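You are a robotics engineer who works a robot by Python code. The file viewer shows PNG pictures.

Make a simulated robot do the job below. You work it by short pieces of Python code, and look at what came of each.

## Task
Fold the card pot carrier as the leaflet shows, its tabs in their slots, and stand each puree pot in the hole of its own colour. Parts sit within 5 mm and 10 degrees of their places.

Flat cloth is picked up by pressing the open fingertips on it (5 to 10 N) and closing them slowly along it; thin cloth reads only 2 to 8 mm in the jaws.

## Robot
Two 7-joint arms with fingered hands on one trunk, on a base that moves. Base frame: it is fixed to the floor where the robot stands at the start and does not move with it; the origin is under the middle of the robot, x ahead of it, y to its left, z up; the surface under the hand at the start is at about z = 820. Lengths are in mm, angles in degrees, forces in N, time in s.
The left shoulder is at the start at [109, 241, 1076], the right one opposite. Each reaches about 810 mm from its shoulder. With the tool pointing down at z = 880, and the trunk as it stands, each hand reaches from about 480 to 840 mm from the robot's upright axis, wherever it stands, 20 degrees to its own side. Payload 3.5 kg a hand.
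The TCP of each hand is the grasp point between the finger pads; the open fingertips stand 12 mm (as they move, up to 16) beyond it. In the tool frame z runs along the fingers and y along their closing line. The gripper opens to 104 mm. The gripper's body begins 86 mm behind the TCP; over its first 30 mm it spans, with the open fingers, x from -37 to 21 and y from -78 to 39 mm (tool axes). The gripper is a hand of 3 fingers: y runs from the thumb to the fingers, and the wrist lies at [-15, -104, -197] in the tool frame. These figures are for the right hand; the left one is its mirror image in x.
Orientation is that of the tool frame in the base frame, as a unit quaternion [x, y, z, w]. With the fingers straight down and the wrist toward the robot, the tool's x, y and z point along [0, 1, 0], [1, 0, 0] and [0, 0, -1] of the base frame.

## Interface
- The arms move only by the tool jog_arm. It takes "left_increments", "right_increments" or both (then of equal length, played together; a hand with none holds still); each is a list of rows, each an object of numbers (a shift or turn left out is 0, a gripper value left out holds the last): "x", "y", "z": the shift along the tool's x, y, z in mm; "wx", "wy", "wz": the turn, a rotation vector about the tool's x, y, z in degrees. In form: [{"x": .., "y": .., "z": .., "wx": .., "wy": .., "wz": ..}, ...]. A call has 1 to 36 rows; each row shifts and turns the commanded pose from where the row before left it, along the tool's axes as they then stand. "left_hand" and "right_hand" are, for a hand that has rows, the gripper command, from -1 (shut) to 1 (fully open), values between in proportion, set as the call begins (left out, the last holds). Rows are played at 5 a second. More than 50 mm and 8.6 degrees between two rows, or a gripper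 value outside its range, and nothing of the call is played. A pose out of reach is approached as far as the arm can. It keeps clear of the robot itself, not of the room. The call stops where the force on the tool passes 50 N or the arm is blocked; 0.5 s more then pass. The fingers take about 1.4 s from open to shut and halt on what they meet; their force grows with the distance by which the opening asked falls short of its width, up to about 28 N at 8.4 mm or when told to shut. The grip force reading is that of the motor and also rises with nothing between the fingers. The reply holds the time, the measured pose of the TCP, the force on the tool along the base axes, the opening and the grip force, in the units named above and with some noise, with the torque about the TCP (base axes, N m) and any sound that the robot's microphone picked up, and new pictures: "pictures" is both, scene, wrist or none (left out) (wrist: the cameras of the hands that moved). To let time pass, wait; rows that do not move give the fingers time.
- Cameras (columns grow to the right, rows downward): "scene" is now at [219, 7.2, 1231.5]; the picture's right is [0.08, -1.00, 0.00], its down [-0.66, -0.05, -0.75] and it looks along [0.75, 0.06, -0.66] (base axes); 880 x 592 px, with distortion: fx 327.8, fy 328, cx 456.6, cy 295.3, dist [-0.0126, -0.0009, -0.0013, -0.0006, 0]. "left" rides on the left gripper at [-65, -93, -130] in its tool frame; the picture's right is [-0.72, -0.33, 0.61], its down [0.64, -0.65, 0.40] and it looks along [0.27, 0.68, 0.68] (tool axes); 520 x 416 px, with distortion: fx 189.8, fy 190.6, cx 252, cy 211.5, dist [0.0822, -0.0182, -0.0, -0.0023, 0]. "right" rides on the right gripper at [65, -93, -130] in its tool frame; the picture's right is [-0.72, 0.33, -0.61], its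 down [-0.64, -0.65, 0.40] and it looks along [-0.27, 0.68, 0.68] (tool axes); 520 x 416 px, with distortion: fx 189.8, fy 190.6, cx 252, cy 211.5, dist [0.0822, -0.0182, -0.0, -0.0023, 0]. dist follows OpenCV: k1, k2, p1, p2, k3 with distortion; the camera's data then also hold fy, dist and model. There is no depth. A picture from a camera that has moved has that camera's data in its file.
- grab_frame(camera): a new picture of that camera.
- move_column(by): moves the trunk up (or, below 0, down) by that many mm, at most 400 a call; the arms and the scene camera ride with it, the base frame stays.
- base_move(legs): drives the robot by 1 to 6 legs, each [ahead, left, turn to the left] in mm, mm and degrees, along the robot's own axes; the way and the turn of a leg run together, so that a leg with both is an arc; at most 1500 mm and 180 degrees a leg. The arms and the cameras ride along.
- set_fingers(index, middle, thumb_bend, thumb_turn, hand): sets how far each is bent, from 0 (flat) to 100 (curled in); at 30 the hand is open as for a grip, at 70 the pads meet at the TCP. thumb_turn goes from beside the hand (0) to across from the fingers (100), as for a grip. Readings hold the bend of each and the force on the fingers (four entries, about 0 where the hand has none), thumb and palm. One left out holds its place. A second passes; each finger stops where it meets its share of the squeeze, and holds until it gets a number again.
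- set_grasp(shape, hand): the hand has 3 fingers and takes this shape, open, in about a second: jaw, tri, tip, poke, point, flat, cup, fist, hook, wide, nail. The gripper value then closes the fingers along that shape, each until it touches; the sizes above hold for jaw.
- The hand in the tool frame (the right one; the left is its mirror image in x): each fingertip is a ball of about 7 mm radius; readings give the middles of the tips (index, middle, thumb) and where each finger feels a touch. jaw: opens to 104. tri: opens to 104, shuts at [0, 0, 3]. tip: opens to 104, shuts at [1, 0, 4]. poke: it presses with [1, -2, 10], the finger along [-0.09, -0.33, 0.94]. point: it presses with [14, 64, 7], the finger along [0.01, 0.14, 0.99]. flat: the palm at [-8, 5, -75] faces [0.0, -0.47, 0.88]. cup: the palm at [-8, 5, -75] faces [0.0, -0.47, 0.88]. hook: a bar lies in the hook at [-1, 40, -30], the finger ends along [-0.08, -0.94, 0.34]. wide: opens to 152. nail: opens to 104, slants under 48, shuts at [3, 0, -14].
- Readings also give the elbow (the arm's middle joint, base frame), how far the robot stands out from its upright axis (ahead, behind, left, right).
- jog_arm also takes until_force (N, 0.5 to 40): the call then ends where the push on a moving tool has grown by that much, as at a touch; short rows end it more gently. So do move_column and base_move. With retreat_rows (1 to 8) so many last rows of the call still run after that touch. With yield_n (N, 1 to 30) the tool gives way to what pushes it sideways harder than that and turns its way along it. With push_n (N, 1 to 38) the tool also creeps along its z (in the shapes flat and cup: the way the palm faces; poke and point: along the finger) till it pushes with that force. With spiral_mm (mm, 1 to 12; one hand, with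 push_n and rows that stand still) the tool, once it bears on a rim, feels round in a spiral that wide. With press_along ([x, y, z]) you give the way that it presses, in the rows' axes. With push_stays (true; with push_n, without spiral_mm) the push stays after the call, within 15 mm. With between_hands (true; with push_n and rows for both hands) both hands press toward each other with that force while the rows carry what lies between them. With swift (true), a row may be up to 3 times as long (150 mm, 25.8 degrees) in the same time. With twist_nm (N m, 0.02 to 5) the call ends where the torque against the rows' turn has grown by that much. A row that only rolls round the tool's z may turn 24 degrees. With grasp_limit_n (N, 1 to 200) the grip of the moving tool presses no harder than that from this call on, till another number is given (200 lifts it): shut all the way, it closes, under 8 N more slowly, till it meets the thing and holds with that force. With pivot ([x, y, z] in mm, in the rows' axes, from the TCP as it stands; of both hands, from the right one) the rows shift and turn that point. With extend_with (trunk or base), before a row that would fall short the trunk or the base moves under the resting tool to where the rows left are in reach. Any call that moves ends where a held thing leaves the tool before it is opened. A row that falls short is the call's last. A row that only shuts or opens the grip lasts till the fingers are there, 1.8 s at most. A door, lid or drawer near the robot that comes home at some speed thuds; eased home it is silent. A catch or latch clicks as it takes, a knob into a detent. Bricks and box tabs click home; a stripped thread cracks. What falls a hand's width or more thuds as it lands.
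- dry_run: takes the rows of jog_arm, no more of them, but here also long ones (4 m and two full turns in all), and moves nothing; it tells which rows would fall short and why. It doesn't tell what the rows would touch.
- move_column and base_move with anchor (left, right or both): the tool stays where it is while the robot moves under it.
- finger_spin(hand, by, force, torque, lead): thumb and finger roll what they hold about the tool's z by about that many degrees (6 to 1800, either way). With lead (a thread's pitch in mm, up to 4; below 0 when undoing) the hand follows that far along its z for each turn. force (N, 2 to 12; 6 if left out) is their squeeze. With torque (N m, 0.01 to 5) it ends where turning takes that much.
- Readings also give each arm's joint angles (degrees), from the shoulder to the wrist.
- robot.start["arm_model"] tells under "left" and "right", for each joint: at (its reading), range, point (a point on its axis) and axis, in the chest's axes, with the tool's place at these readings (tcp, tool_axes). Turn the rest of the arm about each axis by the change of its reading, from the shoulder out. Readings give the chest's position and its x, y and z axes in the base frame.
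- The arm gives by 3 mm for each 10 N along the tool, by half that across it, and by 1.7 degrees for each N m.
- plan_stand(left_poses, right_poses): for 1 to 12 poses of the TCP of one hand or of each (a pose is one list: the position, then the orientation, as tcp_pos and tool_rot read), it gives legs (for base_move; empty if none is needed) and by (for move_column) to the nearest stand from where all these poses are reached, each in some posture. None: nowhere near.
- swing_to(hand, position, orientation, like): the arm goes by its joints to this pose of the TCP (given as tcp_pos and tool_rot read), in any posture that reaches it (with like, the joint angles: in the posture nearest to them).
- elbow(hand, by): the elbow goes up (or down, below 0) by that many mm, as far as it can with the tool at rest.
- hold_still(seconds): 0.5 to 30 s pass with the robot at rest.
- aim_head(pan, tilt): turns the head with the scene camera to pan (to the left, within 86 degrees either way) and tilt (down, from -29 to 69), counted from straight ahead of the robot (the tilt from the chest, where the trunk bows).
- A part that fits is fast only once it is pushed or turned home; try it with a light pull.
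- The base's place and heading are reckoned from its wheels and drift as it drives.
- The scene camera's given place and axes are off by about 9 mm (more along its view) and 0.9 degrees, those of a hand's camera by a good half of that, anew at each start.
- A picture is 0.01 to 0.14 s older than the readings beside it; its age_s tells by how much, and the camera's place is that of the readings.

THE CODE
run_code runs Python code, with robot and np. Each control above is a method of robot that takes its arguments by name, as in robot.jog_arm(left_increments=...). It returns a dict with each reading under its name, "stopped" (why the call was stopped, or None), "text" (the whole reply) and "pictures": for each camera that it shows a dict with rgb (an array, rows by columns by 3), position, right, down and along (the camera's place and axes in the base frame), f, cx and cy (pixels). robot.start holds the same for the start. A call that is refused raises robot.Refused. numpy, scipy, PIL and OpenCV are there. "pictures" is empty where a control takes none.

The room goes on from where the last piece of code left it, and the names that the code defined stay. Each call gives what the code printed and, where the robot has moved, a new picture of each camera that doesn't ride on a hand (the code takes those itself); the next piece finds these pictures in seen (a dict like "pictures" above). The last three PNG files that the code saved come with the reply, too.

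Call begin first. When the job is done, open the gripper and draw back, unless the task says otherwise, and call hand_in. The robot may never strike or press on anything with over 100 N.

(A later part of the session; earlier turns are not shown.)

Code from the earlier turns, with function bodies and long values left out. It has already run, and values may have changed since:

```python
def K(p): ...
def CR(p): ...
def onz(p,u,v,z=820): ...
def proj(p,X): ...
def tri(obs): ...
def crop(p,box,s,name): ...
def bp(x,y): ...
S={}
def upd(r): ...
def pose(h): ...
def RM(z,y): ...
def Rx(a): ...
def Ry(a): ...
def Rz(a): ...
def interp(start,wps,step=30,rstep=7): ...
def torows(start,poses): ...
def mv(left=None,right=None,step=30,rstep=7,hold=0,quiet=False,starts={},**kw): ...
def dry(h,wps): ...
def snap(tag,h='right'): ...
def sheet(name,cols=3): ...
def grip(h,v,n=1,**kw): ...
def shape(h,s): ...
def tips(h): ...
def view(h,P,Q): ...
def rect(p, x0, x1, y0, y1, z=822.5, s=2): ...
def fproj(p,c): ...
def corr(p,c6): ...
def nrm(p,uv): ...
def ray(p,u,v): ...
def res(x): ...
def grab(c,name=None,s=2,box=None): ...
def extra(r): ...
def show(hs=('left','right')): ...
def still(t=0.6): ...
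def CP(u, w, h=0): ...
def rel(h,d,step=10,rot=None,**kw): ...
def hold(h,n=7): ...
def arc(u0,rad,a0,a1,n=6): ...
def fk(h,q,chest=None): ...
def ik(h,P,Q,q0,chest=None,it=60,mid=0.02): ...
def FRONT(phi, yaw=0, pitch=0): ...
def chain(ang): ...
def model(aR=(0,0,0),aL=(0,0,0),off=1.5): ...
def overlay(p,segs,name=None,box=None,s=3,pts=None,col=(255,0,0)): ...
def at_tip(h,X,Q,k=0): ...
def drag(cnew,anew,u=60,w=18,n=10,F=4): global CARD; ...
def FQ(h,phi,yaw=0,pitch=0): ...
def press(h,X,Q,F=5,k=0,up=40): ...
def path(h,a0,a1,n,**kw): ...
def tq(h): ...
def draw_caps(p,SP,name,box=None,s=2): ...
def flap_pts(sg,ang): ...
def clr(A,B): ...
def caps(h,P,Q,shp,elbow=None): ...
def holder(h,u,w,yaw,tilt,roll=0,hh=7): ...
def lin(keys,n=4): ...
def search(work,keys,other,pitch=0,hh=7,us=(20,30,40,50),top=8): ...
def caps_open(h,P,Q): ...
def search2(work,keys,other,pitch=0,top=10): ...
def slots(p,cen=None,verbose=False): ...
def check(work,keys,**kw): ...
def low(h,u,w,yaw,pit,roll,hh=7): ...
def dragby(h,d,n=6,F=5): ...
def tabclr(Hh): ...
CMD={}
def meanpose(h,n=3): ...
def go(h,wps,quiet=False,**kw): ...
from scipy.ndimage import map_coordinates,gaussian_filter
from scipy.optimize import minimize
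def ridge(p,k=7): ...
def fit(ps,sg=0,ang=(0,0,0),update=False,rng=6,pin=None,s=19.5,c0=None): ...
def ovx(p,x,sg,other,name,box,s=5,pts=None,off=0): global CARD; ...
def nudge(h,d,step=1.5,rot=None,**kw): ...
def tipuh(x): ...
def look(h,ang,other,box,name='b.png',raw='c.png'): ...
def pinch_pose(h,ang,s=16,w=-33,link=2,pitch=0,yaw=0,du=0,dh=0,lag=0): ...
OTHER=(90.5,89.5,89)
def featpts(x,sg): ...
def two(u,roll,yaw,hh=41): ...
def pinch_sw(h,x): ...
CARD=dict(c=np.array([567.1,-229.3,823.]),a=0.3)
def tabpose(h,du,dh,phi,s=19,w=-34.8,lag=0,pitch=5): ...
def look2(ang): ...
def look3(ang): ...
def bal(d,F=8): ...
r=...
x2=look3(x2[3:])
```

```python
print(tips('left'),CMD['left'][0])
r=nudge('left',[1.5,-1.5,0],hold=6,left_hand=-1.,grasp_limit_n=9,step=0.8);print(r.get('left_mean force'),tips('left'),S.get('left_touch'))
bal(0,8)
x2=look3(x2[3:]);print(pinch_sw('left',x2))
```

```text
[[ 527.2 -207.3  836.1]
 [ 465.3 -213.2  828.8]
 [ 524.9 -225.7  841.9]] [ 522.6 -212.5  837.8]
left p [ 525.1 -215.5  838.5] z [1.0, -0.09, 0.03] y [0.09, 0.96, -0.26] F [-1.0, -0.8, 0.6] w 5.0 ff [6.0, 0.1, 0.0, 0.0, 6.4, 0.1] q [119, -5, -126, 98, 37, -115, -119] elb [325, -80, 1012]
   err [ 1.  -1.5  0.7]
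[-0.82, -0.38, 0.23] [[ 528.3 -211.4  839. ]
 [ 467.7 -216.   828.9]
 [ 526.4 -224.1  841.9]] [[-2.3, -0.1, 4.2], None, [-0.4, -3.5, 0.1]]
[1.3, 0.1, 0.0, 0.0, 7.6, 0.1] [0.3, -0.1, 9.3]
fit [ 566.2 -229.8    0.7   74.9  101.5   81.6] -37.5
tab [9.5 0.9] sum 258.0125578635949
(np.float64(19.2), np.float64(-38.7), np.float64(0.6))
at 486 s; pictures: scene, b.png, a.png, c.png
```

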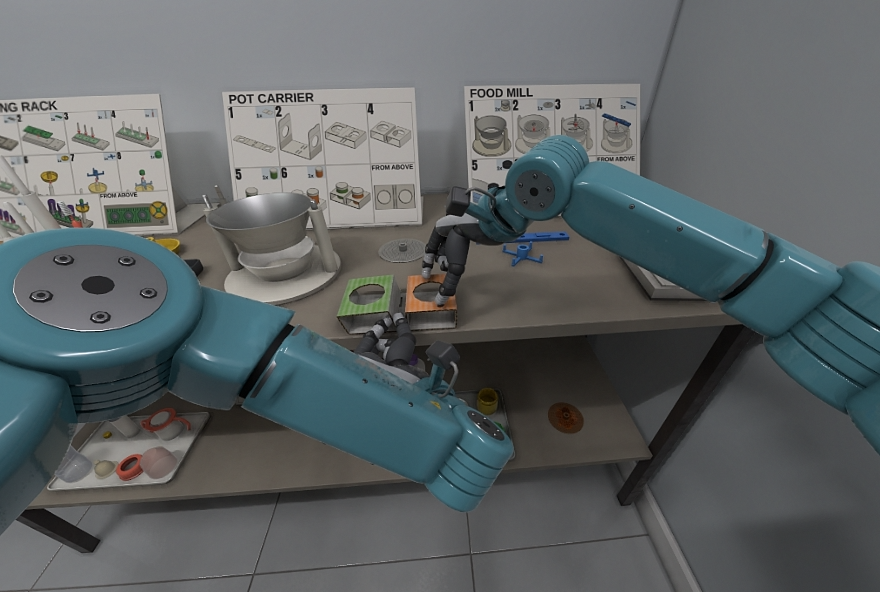

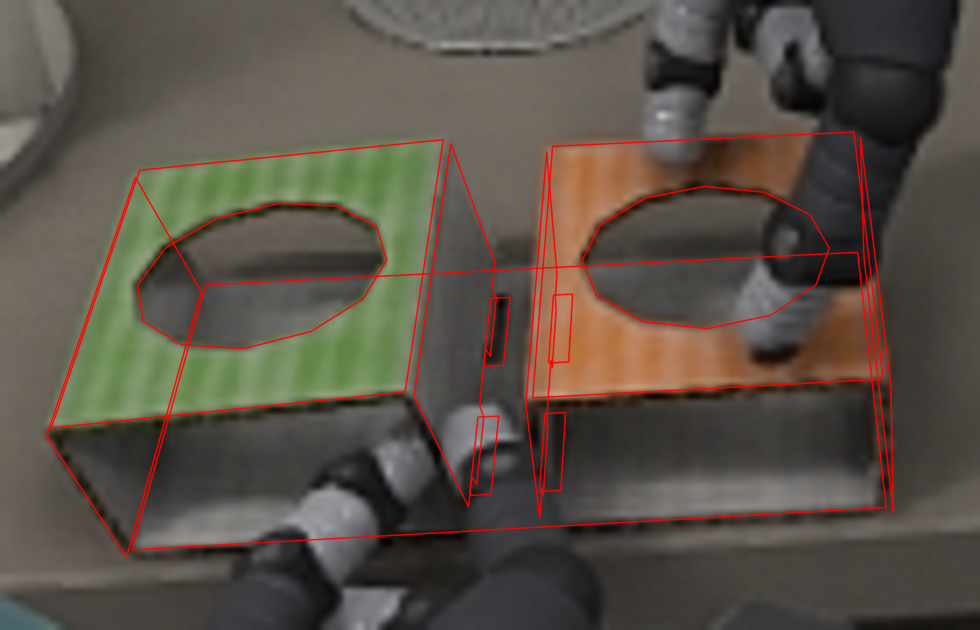

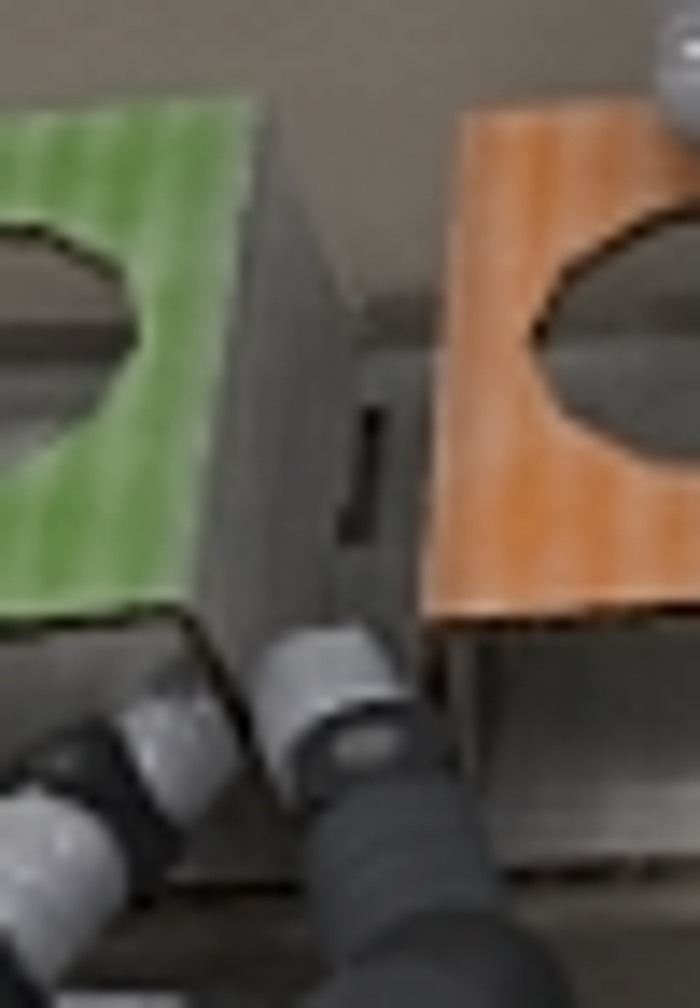

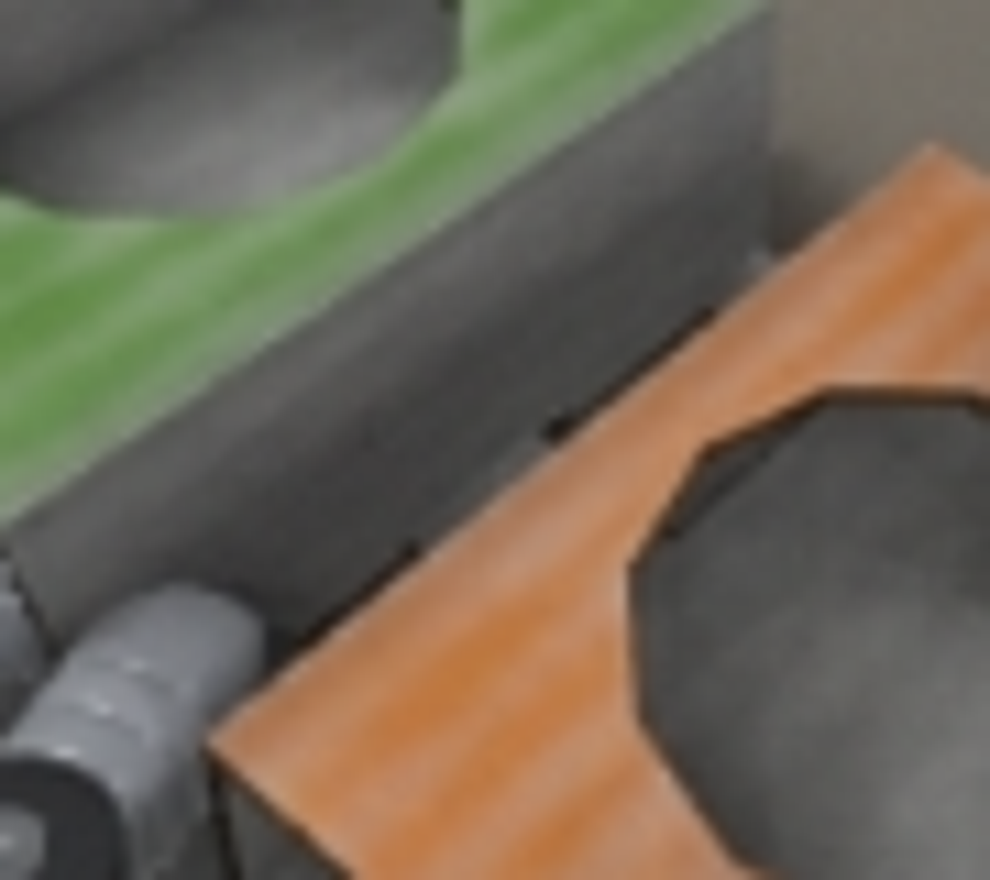

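```python
bal(2,8)
r=nudge('left',[0,0,2.5],hold=2,quiet=True)
r=nudge('left',[0,-1.7,0],hold=3);print(r.get('left_mean force'),tips('left'),S.get('left_touch'))
x2=look3(x2[3:]);print(pinch_sw('left',x2))
```

```text
[9.0, 0.0, 0.1, 0.1, 0.0, 0.0] [0.1, -3.0, 9.6]
left p [ 526.3 -215.9  840.6] z [1.0, -0.09, 0.02] y [0.09, 0.96, -0.26] F [-0.4, 1.9, 0.8] w 4.5 ff [7.2, 0.0, 0.0, 0.1, 9.6, 0.0] q [119, -5, -126, 98, 37, -115, -120] elb [327, -79, 1014]
   err [ 2.2 -0.2  0.3]
[-1.21, 1.24, 0.06] [[ 529.5 -211.1  841.1]
 [ 466.8 -215.1  830.5]
 [ 527.  -224.6  845.2]] [[-2.0, 0.9, 4.2], None, [-1.9, -5.8, 0.3]]
fit [ 566.6 -229.2    0.4   74.4   99.5   82. ] -37.3
tab [8.8 4.3] sum 255.85008433270673
(np.float64(19.6), np.float64(-38.3), np.float64(1.1))
at 489 s; pictures: scene, b.png, a.png, c.png
```

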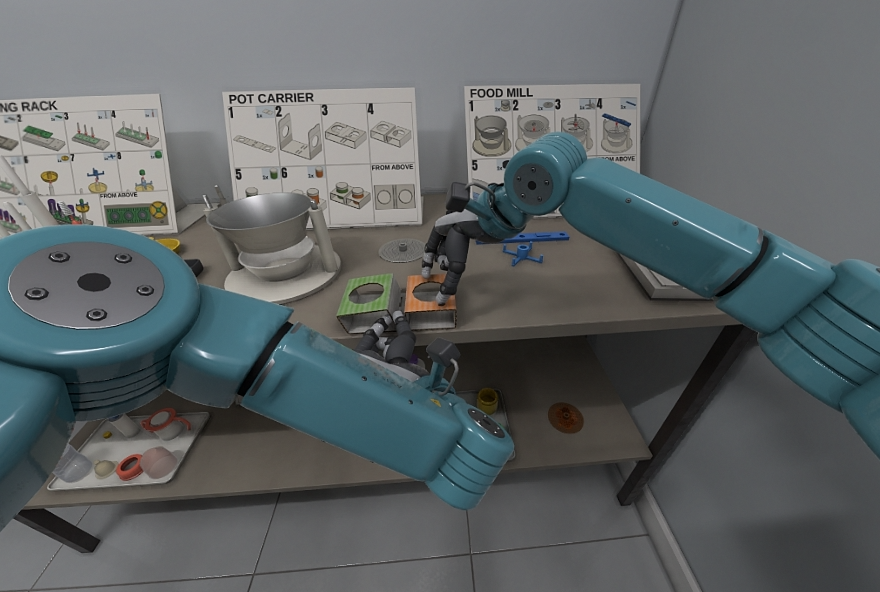

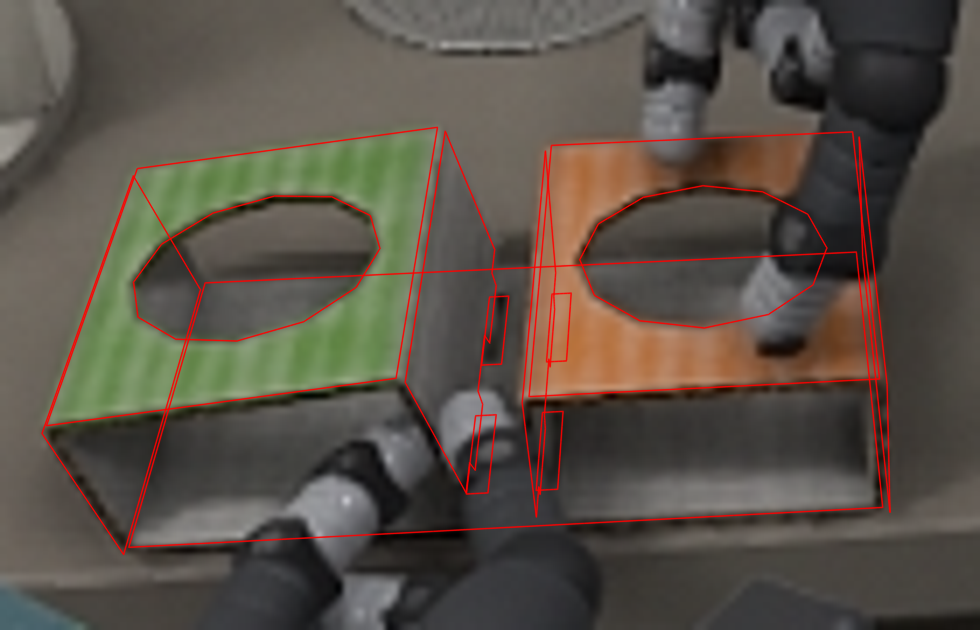

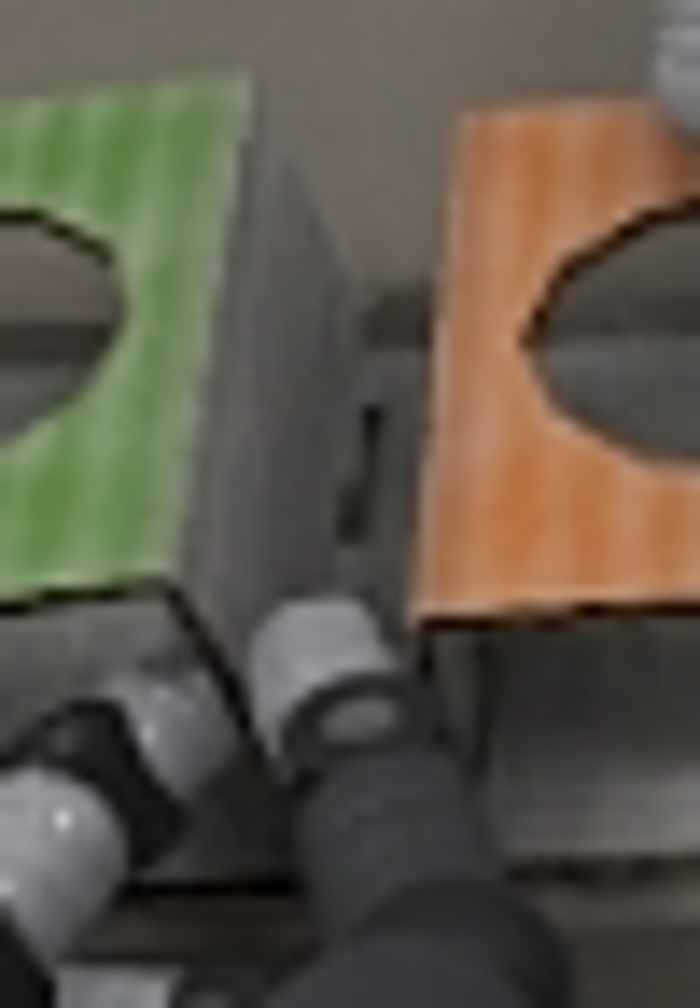

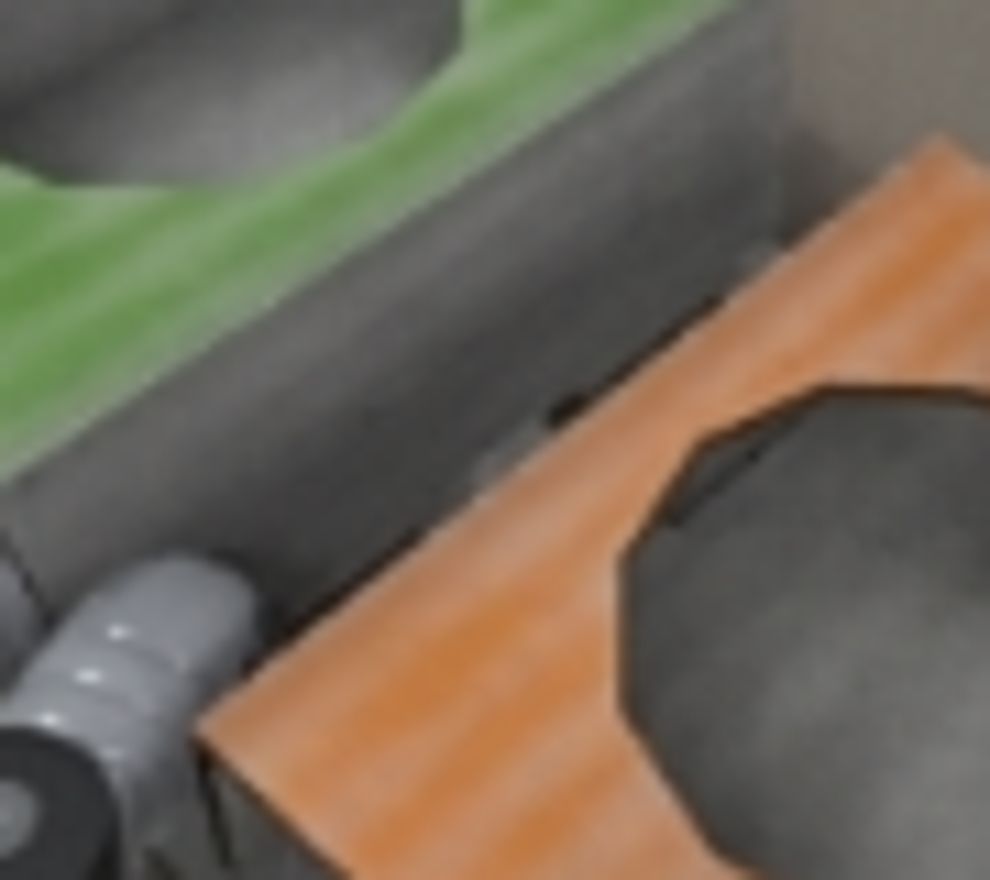

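```python
bal(-1,8)
print([ (j['range']) for j in robot.start['arm_model']['left']['joints']] if 'joints' in robot.start['arm_model']['left'] else robot.start['arm_model']['left'].keys())
p,q=CMD['left'];r=dry('left',[(p,Rz(-9)*q)]);print(r['text'][:300])
if 'every row' in r['text']:
    r=nudge('left',[0,-0.6,0],rot=Rz(-9),hold=3,rstep=2);print(r.get('left_mean force'),tips('left'),S.get('left_touch'))
x2=look3(x2[3:]);print(pinch_sw('left',x2))
```

```text
[7.2, 0.0, 0.1, 0.0, 0.3, 0.0] [0.4, -0.9, 8.1]
dict_keys(['at', 'range', 'point', 'axis', 'slides', 'tcp', 'tool_axes'])
every row is in reach
left fingertips at the last pose, as now bent (base frame): [[527.0, -211.0, 841.0], [465.0, -206.0, 831.0], [523.0, -224.0, 844.0]]
every row is in reach
left fingertips at the last pose, as now bent (base frame): [[527.0, -211.0, 841.0], [465.0, -206.0, 831.0], [523.0, -224.0, 844.0]]
left p [ 525.7 -216.7  839.2] z [0.97, -0.23, 0.02] y [0.23, 0.94, -0.26] F [1.6, 0.3, 0.7] w 3.9 ff [7.1, 0.0, 0.0, 0.0, 7.2, 0.0] q [120, 0, -127, 106, 29, -111, -121] elb [328, -53, 1017]
   err [ 1.6 -0.4 -1.1]
[1.1, 0.18, 0.23] [[ 529.6 -212.4  839.7]
 [ 466.9 -207.   829.2]
 [ 526.  -225.2  842.4]] [[-2.1, -0.3, 4.0], None, [-0.7, -4.4, 1.1]]
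fit [ 566.5 -225.8    1.3   82.2   92.9   84.7] -35.0
tab [6.5 3.2] sum 259.8283680546525
(np.float64(20.7), np.float64(-38.5), np.float64(1.2))
at 492 s; pictures: scene, b.png, a.png, c.png
```

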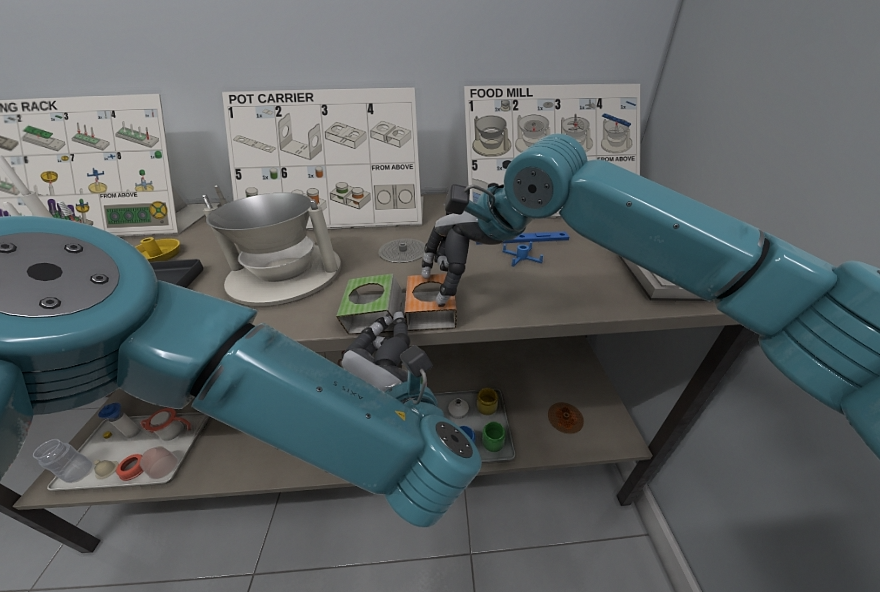

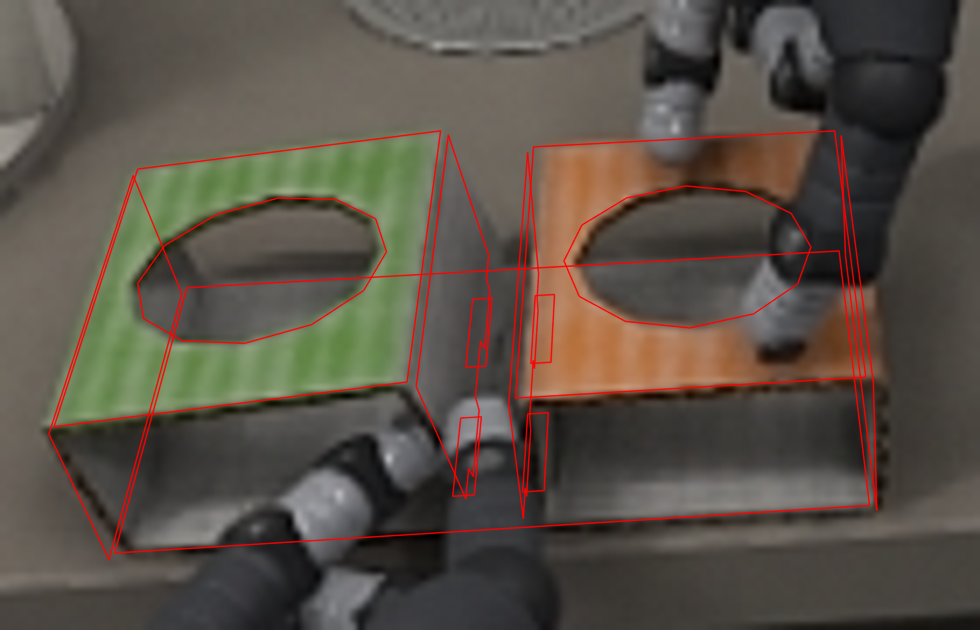

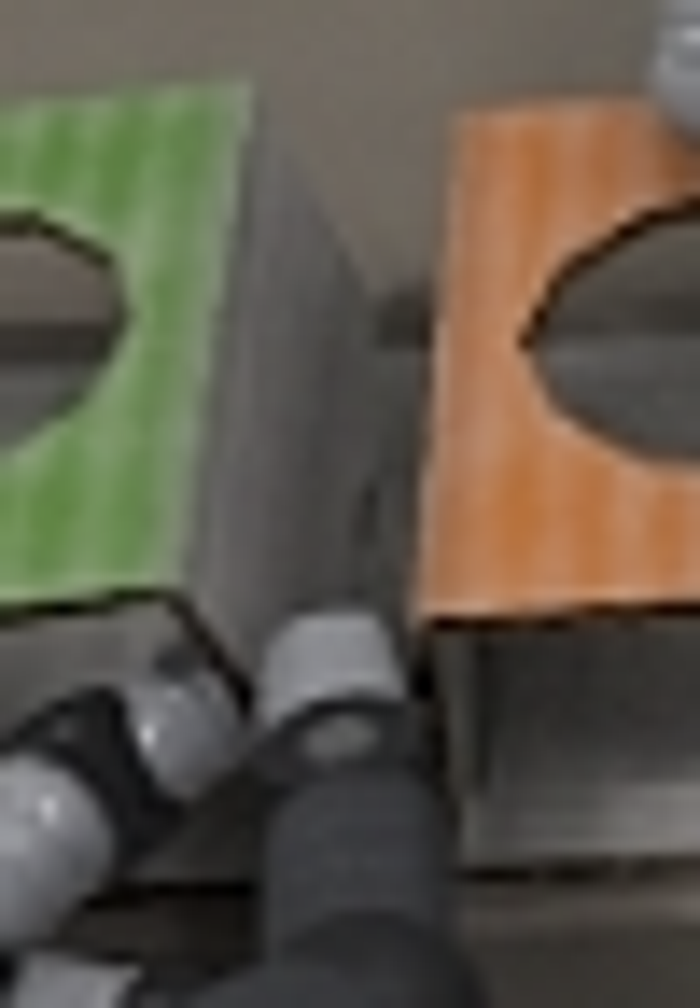

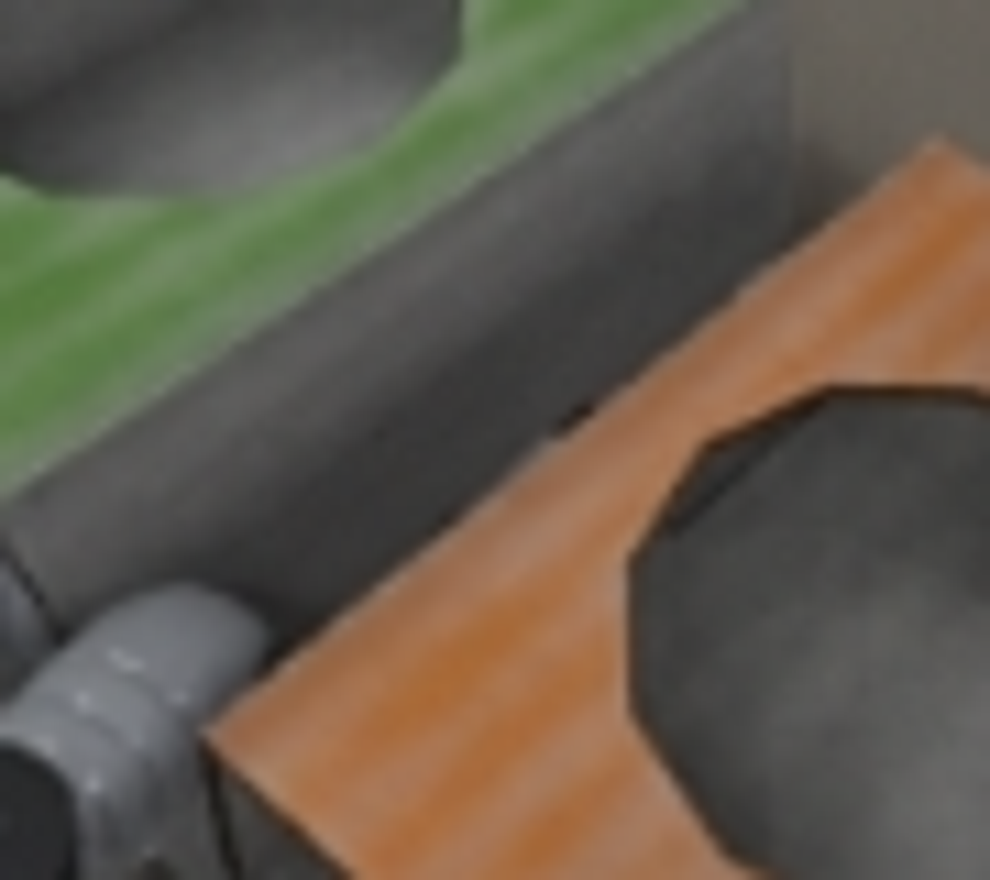

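```python
bal(-0.7,8)
CARD['c']=np.array([566.4,-229.5,823.]);CARD['a']=0.6
def fit3(ps,sg,ang,wt=1.0):
    x0=np.array([*CARD['c'][:2],CARD['a'],*ang],float);Rs=[ridge(p) for p in ps];sc=np.array([1,1,.7,3,3,5])
    def cost(z,Is):
        x=x0+z*sc;P=featpts(x,sg);c=0
        for p,I in zip(ps,Is):
            cc=(P-p['position'])@CR(p).T;uv=fproj(p,cc);c-=map_coordinates(I,uv[:,::-1].T,order=1).sum()
        return c+wt*(z[:3]**2).sum()+0.01*(z[3:]**2).sum()
    I1=[gaussian_filter(r_,.7) for r_ in Rs];best=None
    for da in ([0,0,0],[1,-1,0],[-1,1,0],[0,0,1],[0,0,-1],[0,1,-1]):
        z=np.array([0,0,0]+da,float)
        r_=minimize(cost,z,args=(I1,),method='Nelder-Mead',options=dict(initial_simplex=np.vstack([z,z+np.eye(6)*.6]),xatol=.02,fatol=1e-3,maxfev=900))
        if best is None or r_.fun<best.fun: best=r_
    x=x0+best.x*sc;print('fit',np.round(x,1),round(best.fun,1));return x
def look3(ang):
    p=grab('scene');x=fit3([p],-1,ang);print('tab',tipuh(x),'sum',x[3:].sum())
    ovx(p,x,-1,OTHER,'b.png',(330,255,470,345),7,off=-1.5);crop(p,(375,268,425,340),14,'a.png')
    crop(grab('right'),(160,190,250,270),11,'c.png');return x
x2=look3((74.5,101,79))
r=nudge('left',[0,-0.3,0.3],rot=Rx(3),hold=3,rstep=2);print(r.get('left_mean force'),tips('left'),S.get('left_touch'))
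x2=look3(x2[3:]);print(pinch_sw('left',x2))
```

```text
[6.4, 0.0, 0.0, 0.0, 1.4, 0.1] [-0.7, -0.8, 7.6]
fit [ 566.5 -229.3    0.6   73.9  100.7   75.6] -35.0
tab [5.6 4.2] sum 250.26681337028032
left p [ 525.5 -217.6  840.7] z [0.97, -0.24, 0.01] y [0.24, 0.95, -0.21] F [0.0, 1.7, -0.7] w 3.8 ff [8.0, 0.1, 0.0, 0.0, 9.1, 0.0] q [120, 0, -128, 106, 29, -111, -123] elb [331, -57, 1024]
   err [ 1.4 -1.   0.1]
[-0.53, 1.76, -0.54] [[ 529.4 -213.4  841.4]
 [ 466.8 -207.   831. ]
 [ 525.5 -226.4  844.8]] [[-3.2, 0.5, 3.6], None, [-0.4, -6.0, 0.6]]
fit [ 566.5 -229.6    0.6   73.   100.7   71.5] -35.3
tab [3.4 6.4] sum 245.23688740774335
(np.float64(20.3), np.float64(-38.9), np.float64(-0.4))
at 495 s; pictures: scene, b.png, a.png, c.png
```

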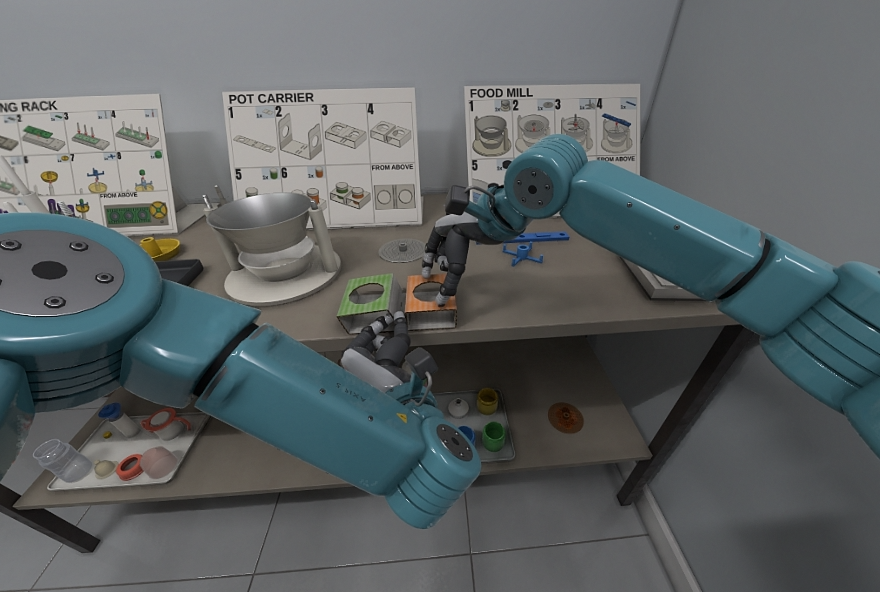

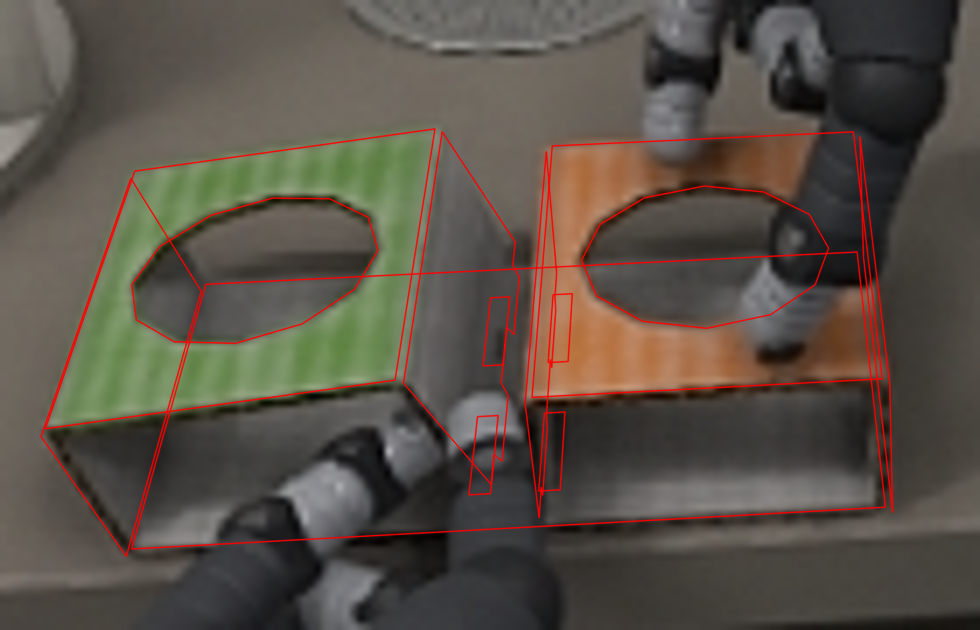

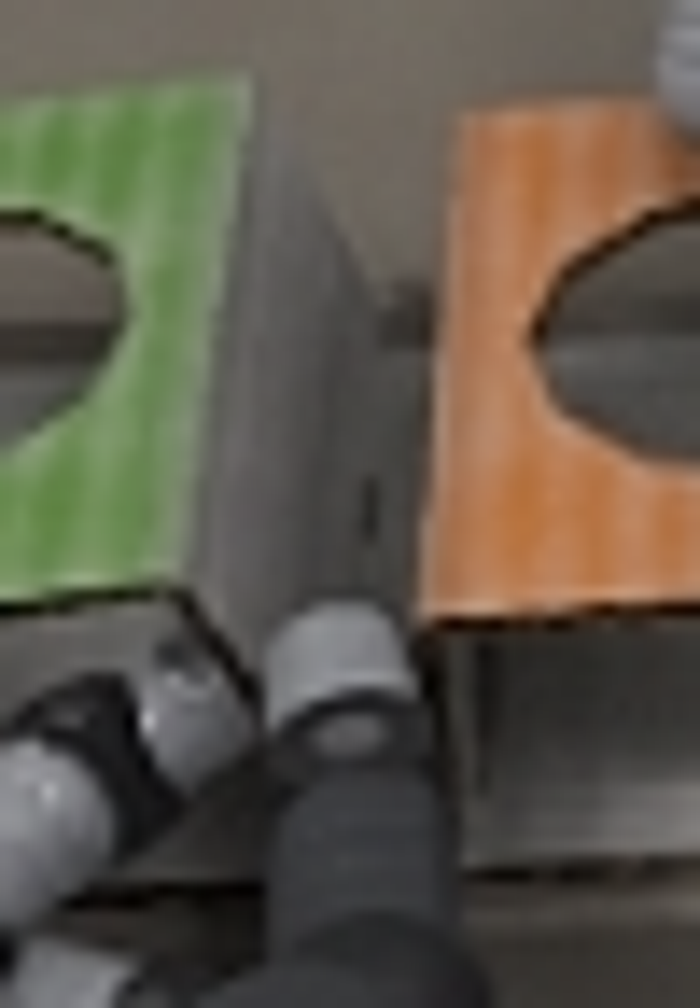

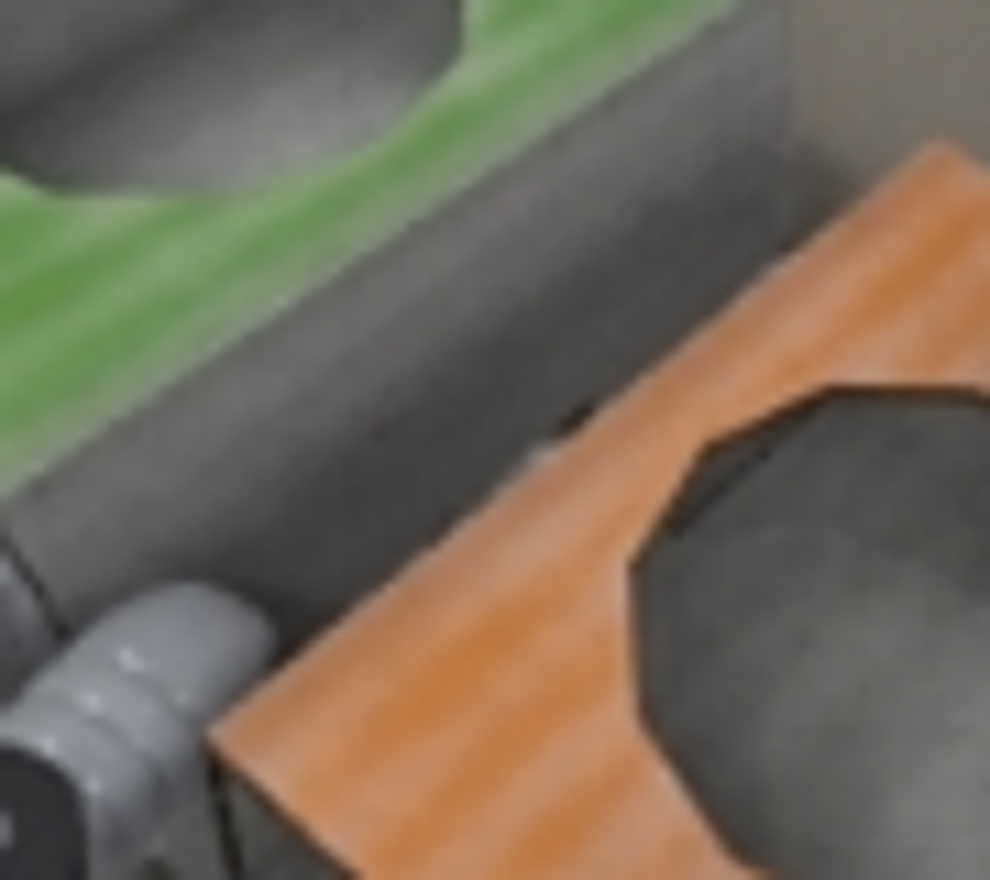

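```python
r=nudge('left',[0,1.6,-1.8],hold=3);print(r.get('left_mean force'),tips('left'),S.get('left_touch'))
x2=look3((74,102,77));print(pinch_sw('left',x2))
```

```text
left p [ 526.8 -216.2  837.2] z [0.97, -0.24, 0.01] y [0.24, 0.95, -0.21] F [-0.6, -1.1, -0.2] w 3.3 ff [6.5, 0.0, 0.0, 0.0, 7.1, 0.0] q [120, 0, -129, 106, 28, -111, -122] elb [329, -53, 1021]
   err [ 2.7 -1.2 -1.6]
[-0.85, -0.35, -0.04] [[ 530.7 -212.   837.9]
 [ 468.2 -205.5  827.5]
 [ 527.2 -225.9  840.4]] [[-2.0, 0.8, 4.0], None, [-0.9, -3.9, 1.1]]
fit [ 566.6 -229.4    0.5   74.2  102.3   72.8] -35.0
tab [4.7 2.3] sum 249.24810492763493
(np.float64(20.5), np.float64(-37.6), np.float64(-0.7))
at 496 s; pictures: scene, b.png, a.png, c.png
```

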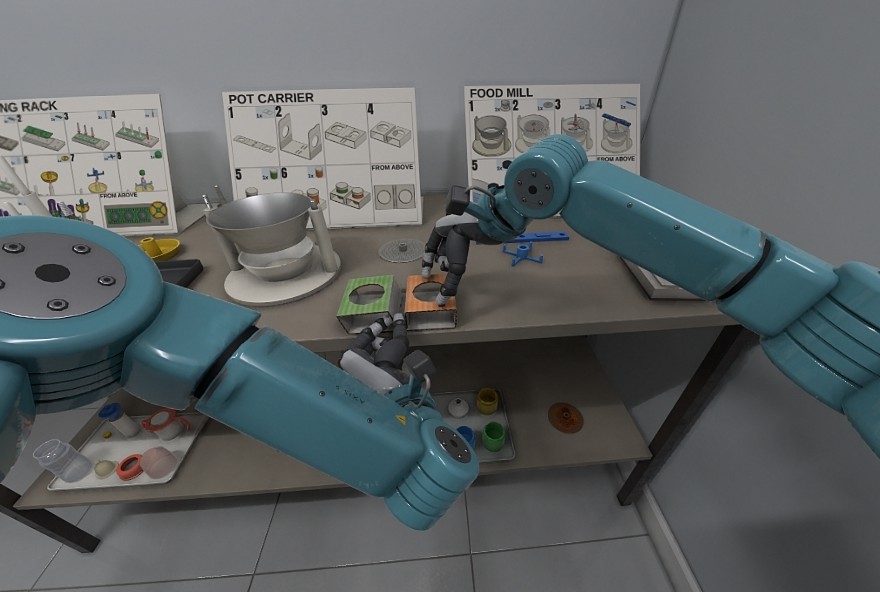

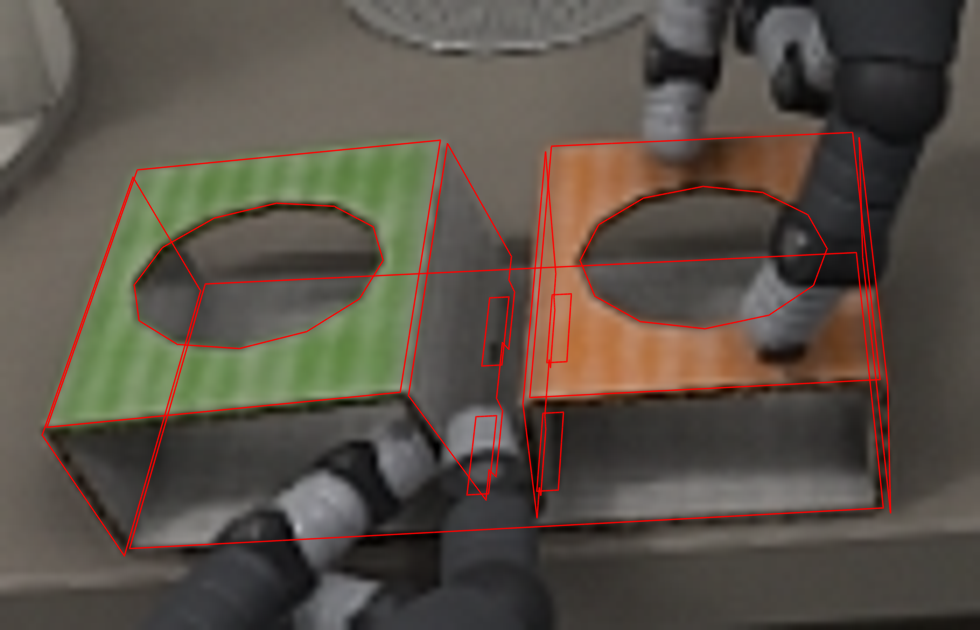

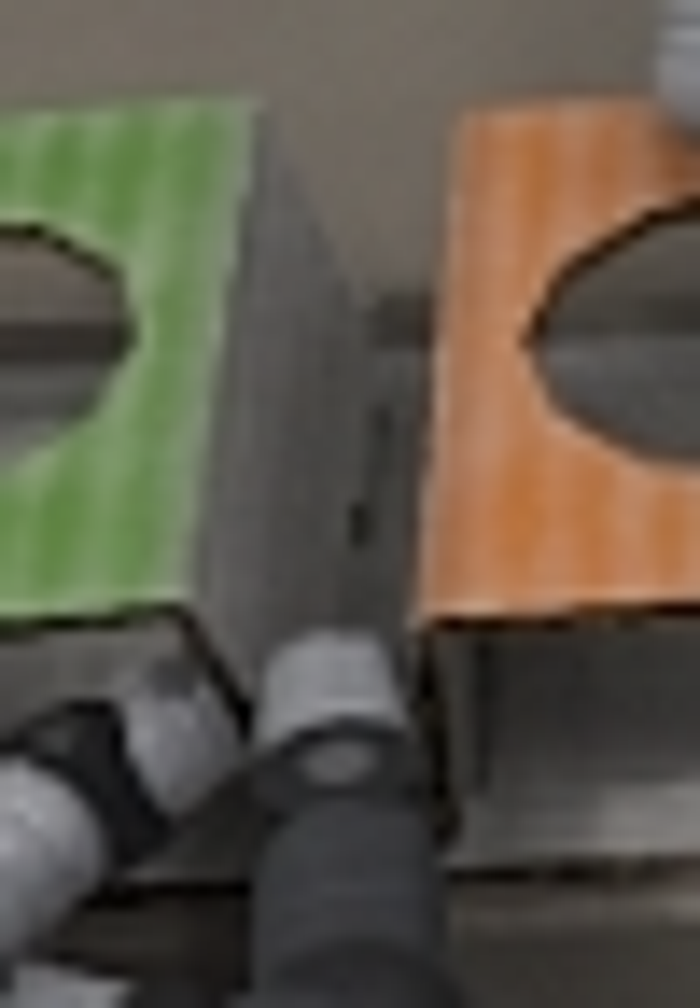

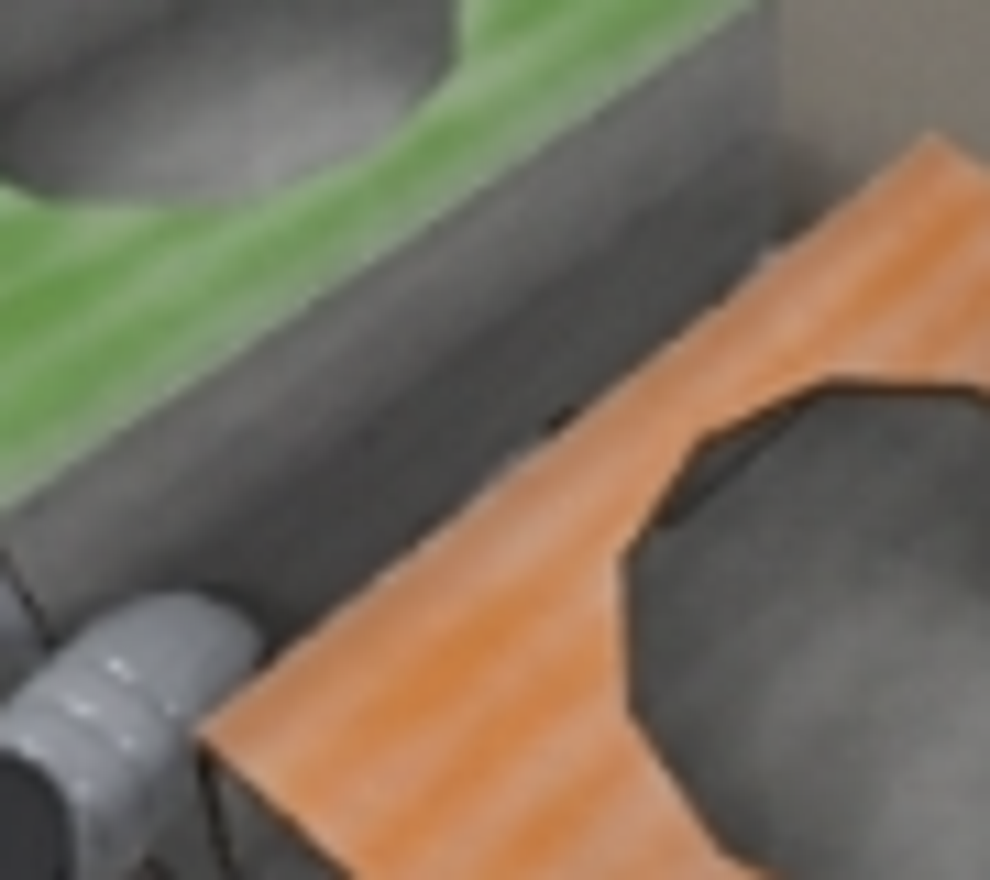

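```python
for i in range(5):
    r=nudge('left',[0,0.3 if i==0 else 0,-1.2],hold=3,quiet=True);F=np.array(r.get('left_mean force'));print(pose('left')[0],F,S['left_width'],S['left_finger forces'])
    if 'click' in r['text'] or F[2]>3.5: break
x2=look3((74,104,76))
```

```text
[ 525.4 -214.5  837.2] [ 0.5 -0.1  0.4] 3.0 [6.4, 0.0, 0.1, 0.0, 7.0, 0.0]
[ 524.9 -215.6  835.8] [ 0.8 -0.2  0.2] 3.1 [6.8, 0.0, 0.0, 0.0, 6.8, 0.0]
[ 525.3 -214.3  833.4] [ 1.3 -0.6  0.7] 3.1 [5.9, 0.0, 0.0, 0.0, 7.2, 0.0]
>> heard: click, click
[ 525.7 -214.8  833.6] [ 0.9 -0.4  3.5] 3.7 [6.2, 0.0, 0.1, 0.0, 7.6, 0.0]
fit [ 566.6 -229.1    0.3   74.6  104.5   77.8] -35.2
tab [ 8.9 -2.2] sum 256.93195539234074
at 501 s; pictures: scene, b.png, a.png, c.png
```

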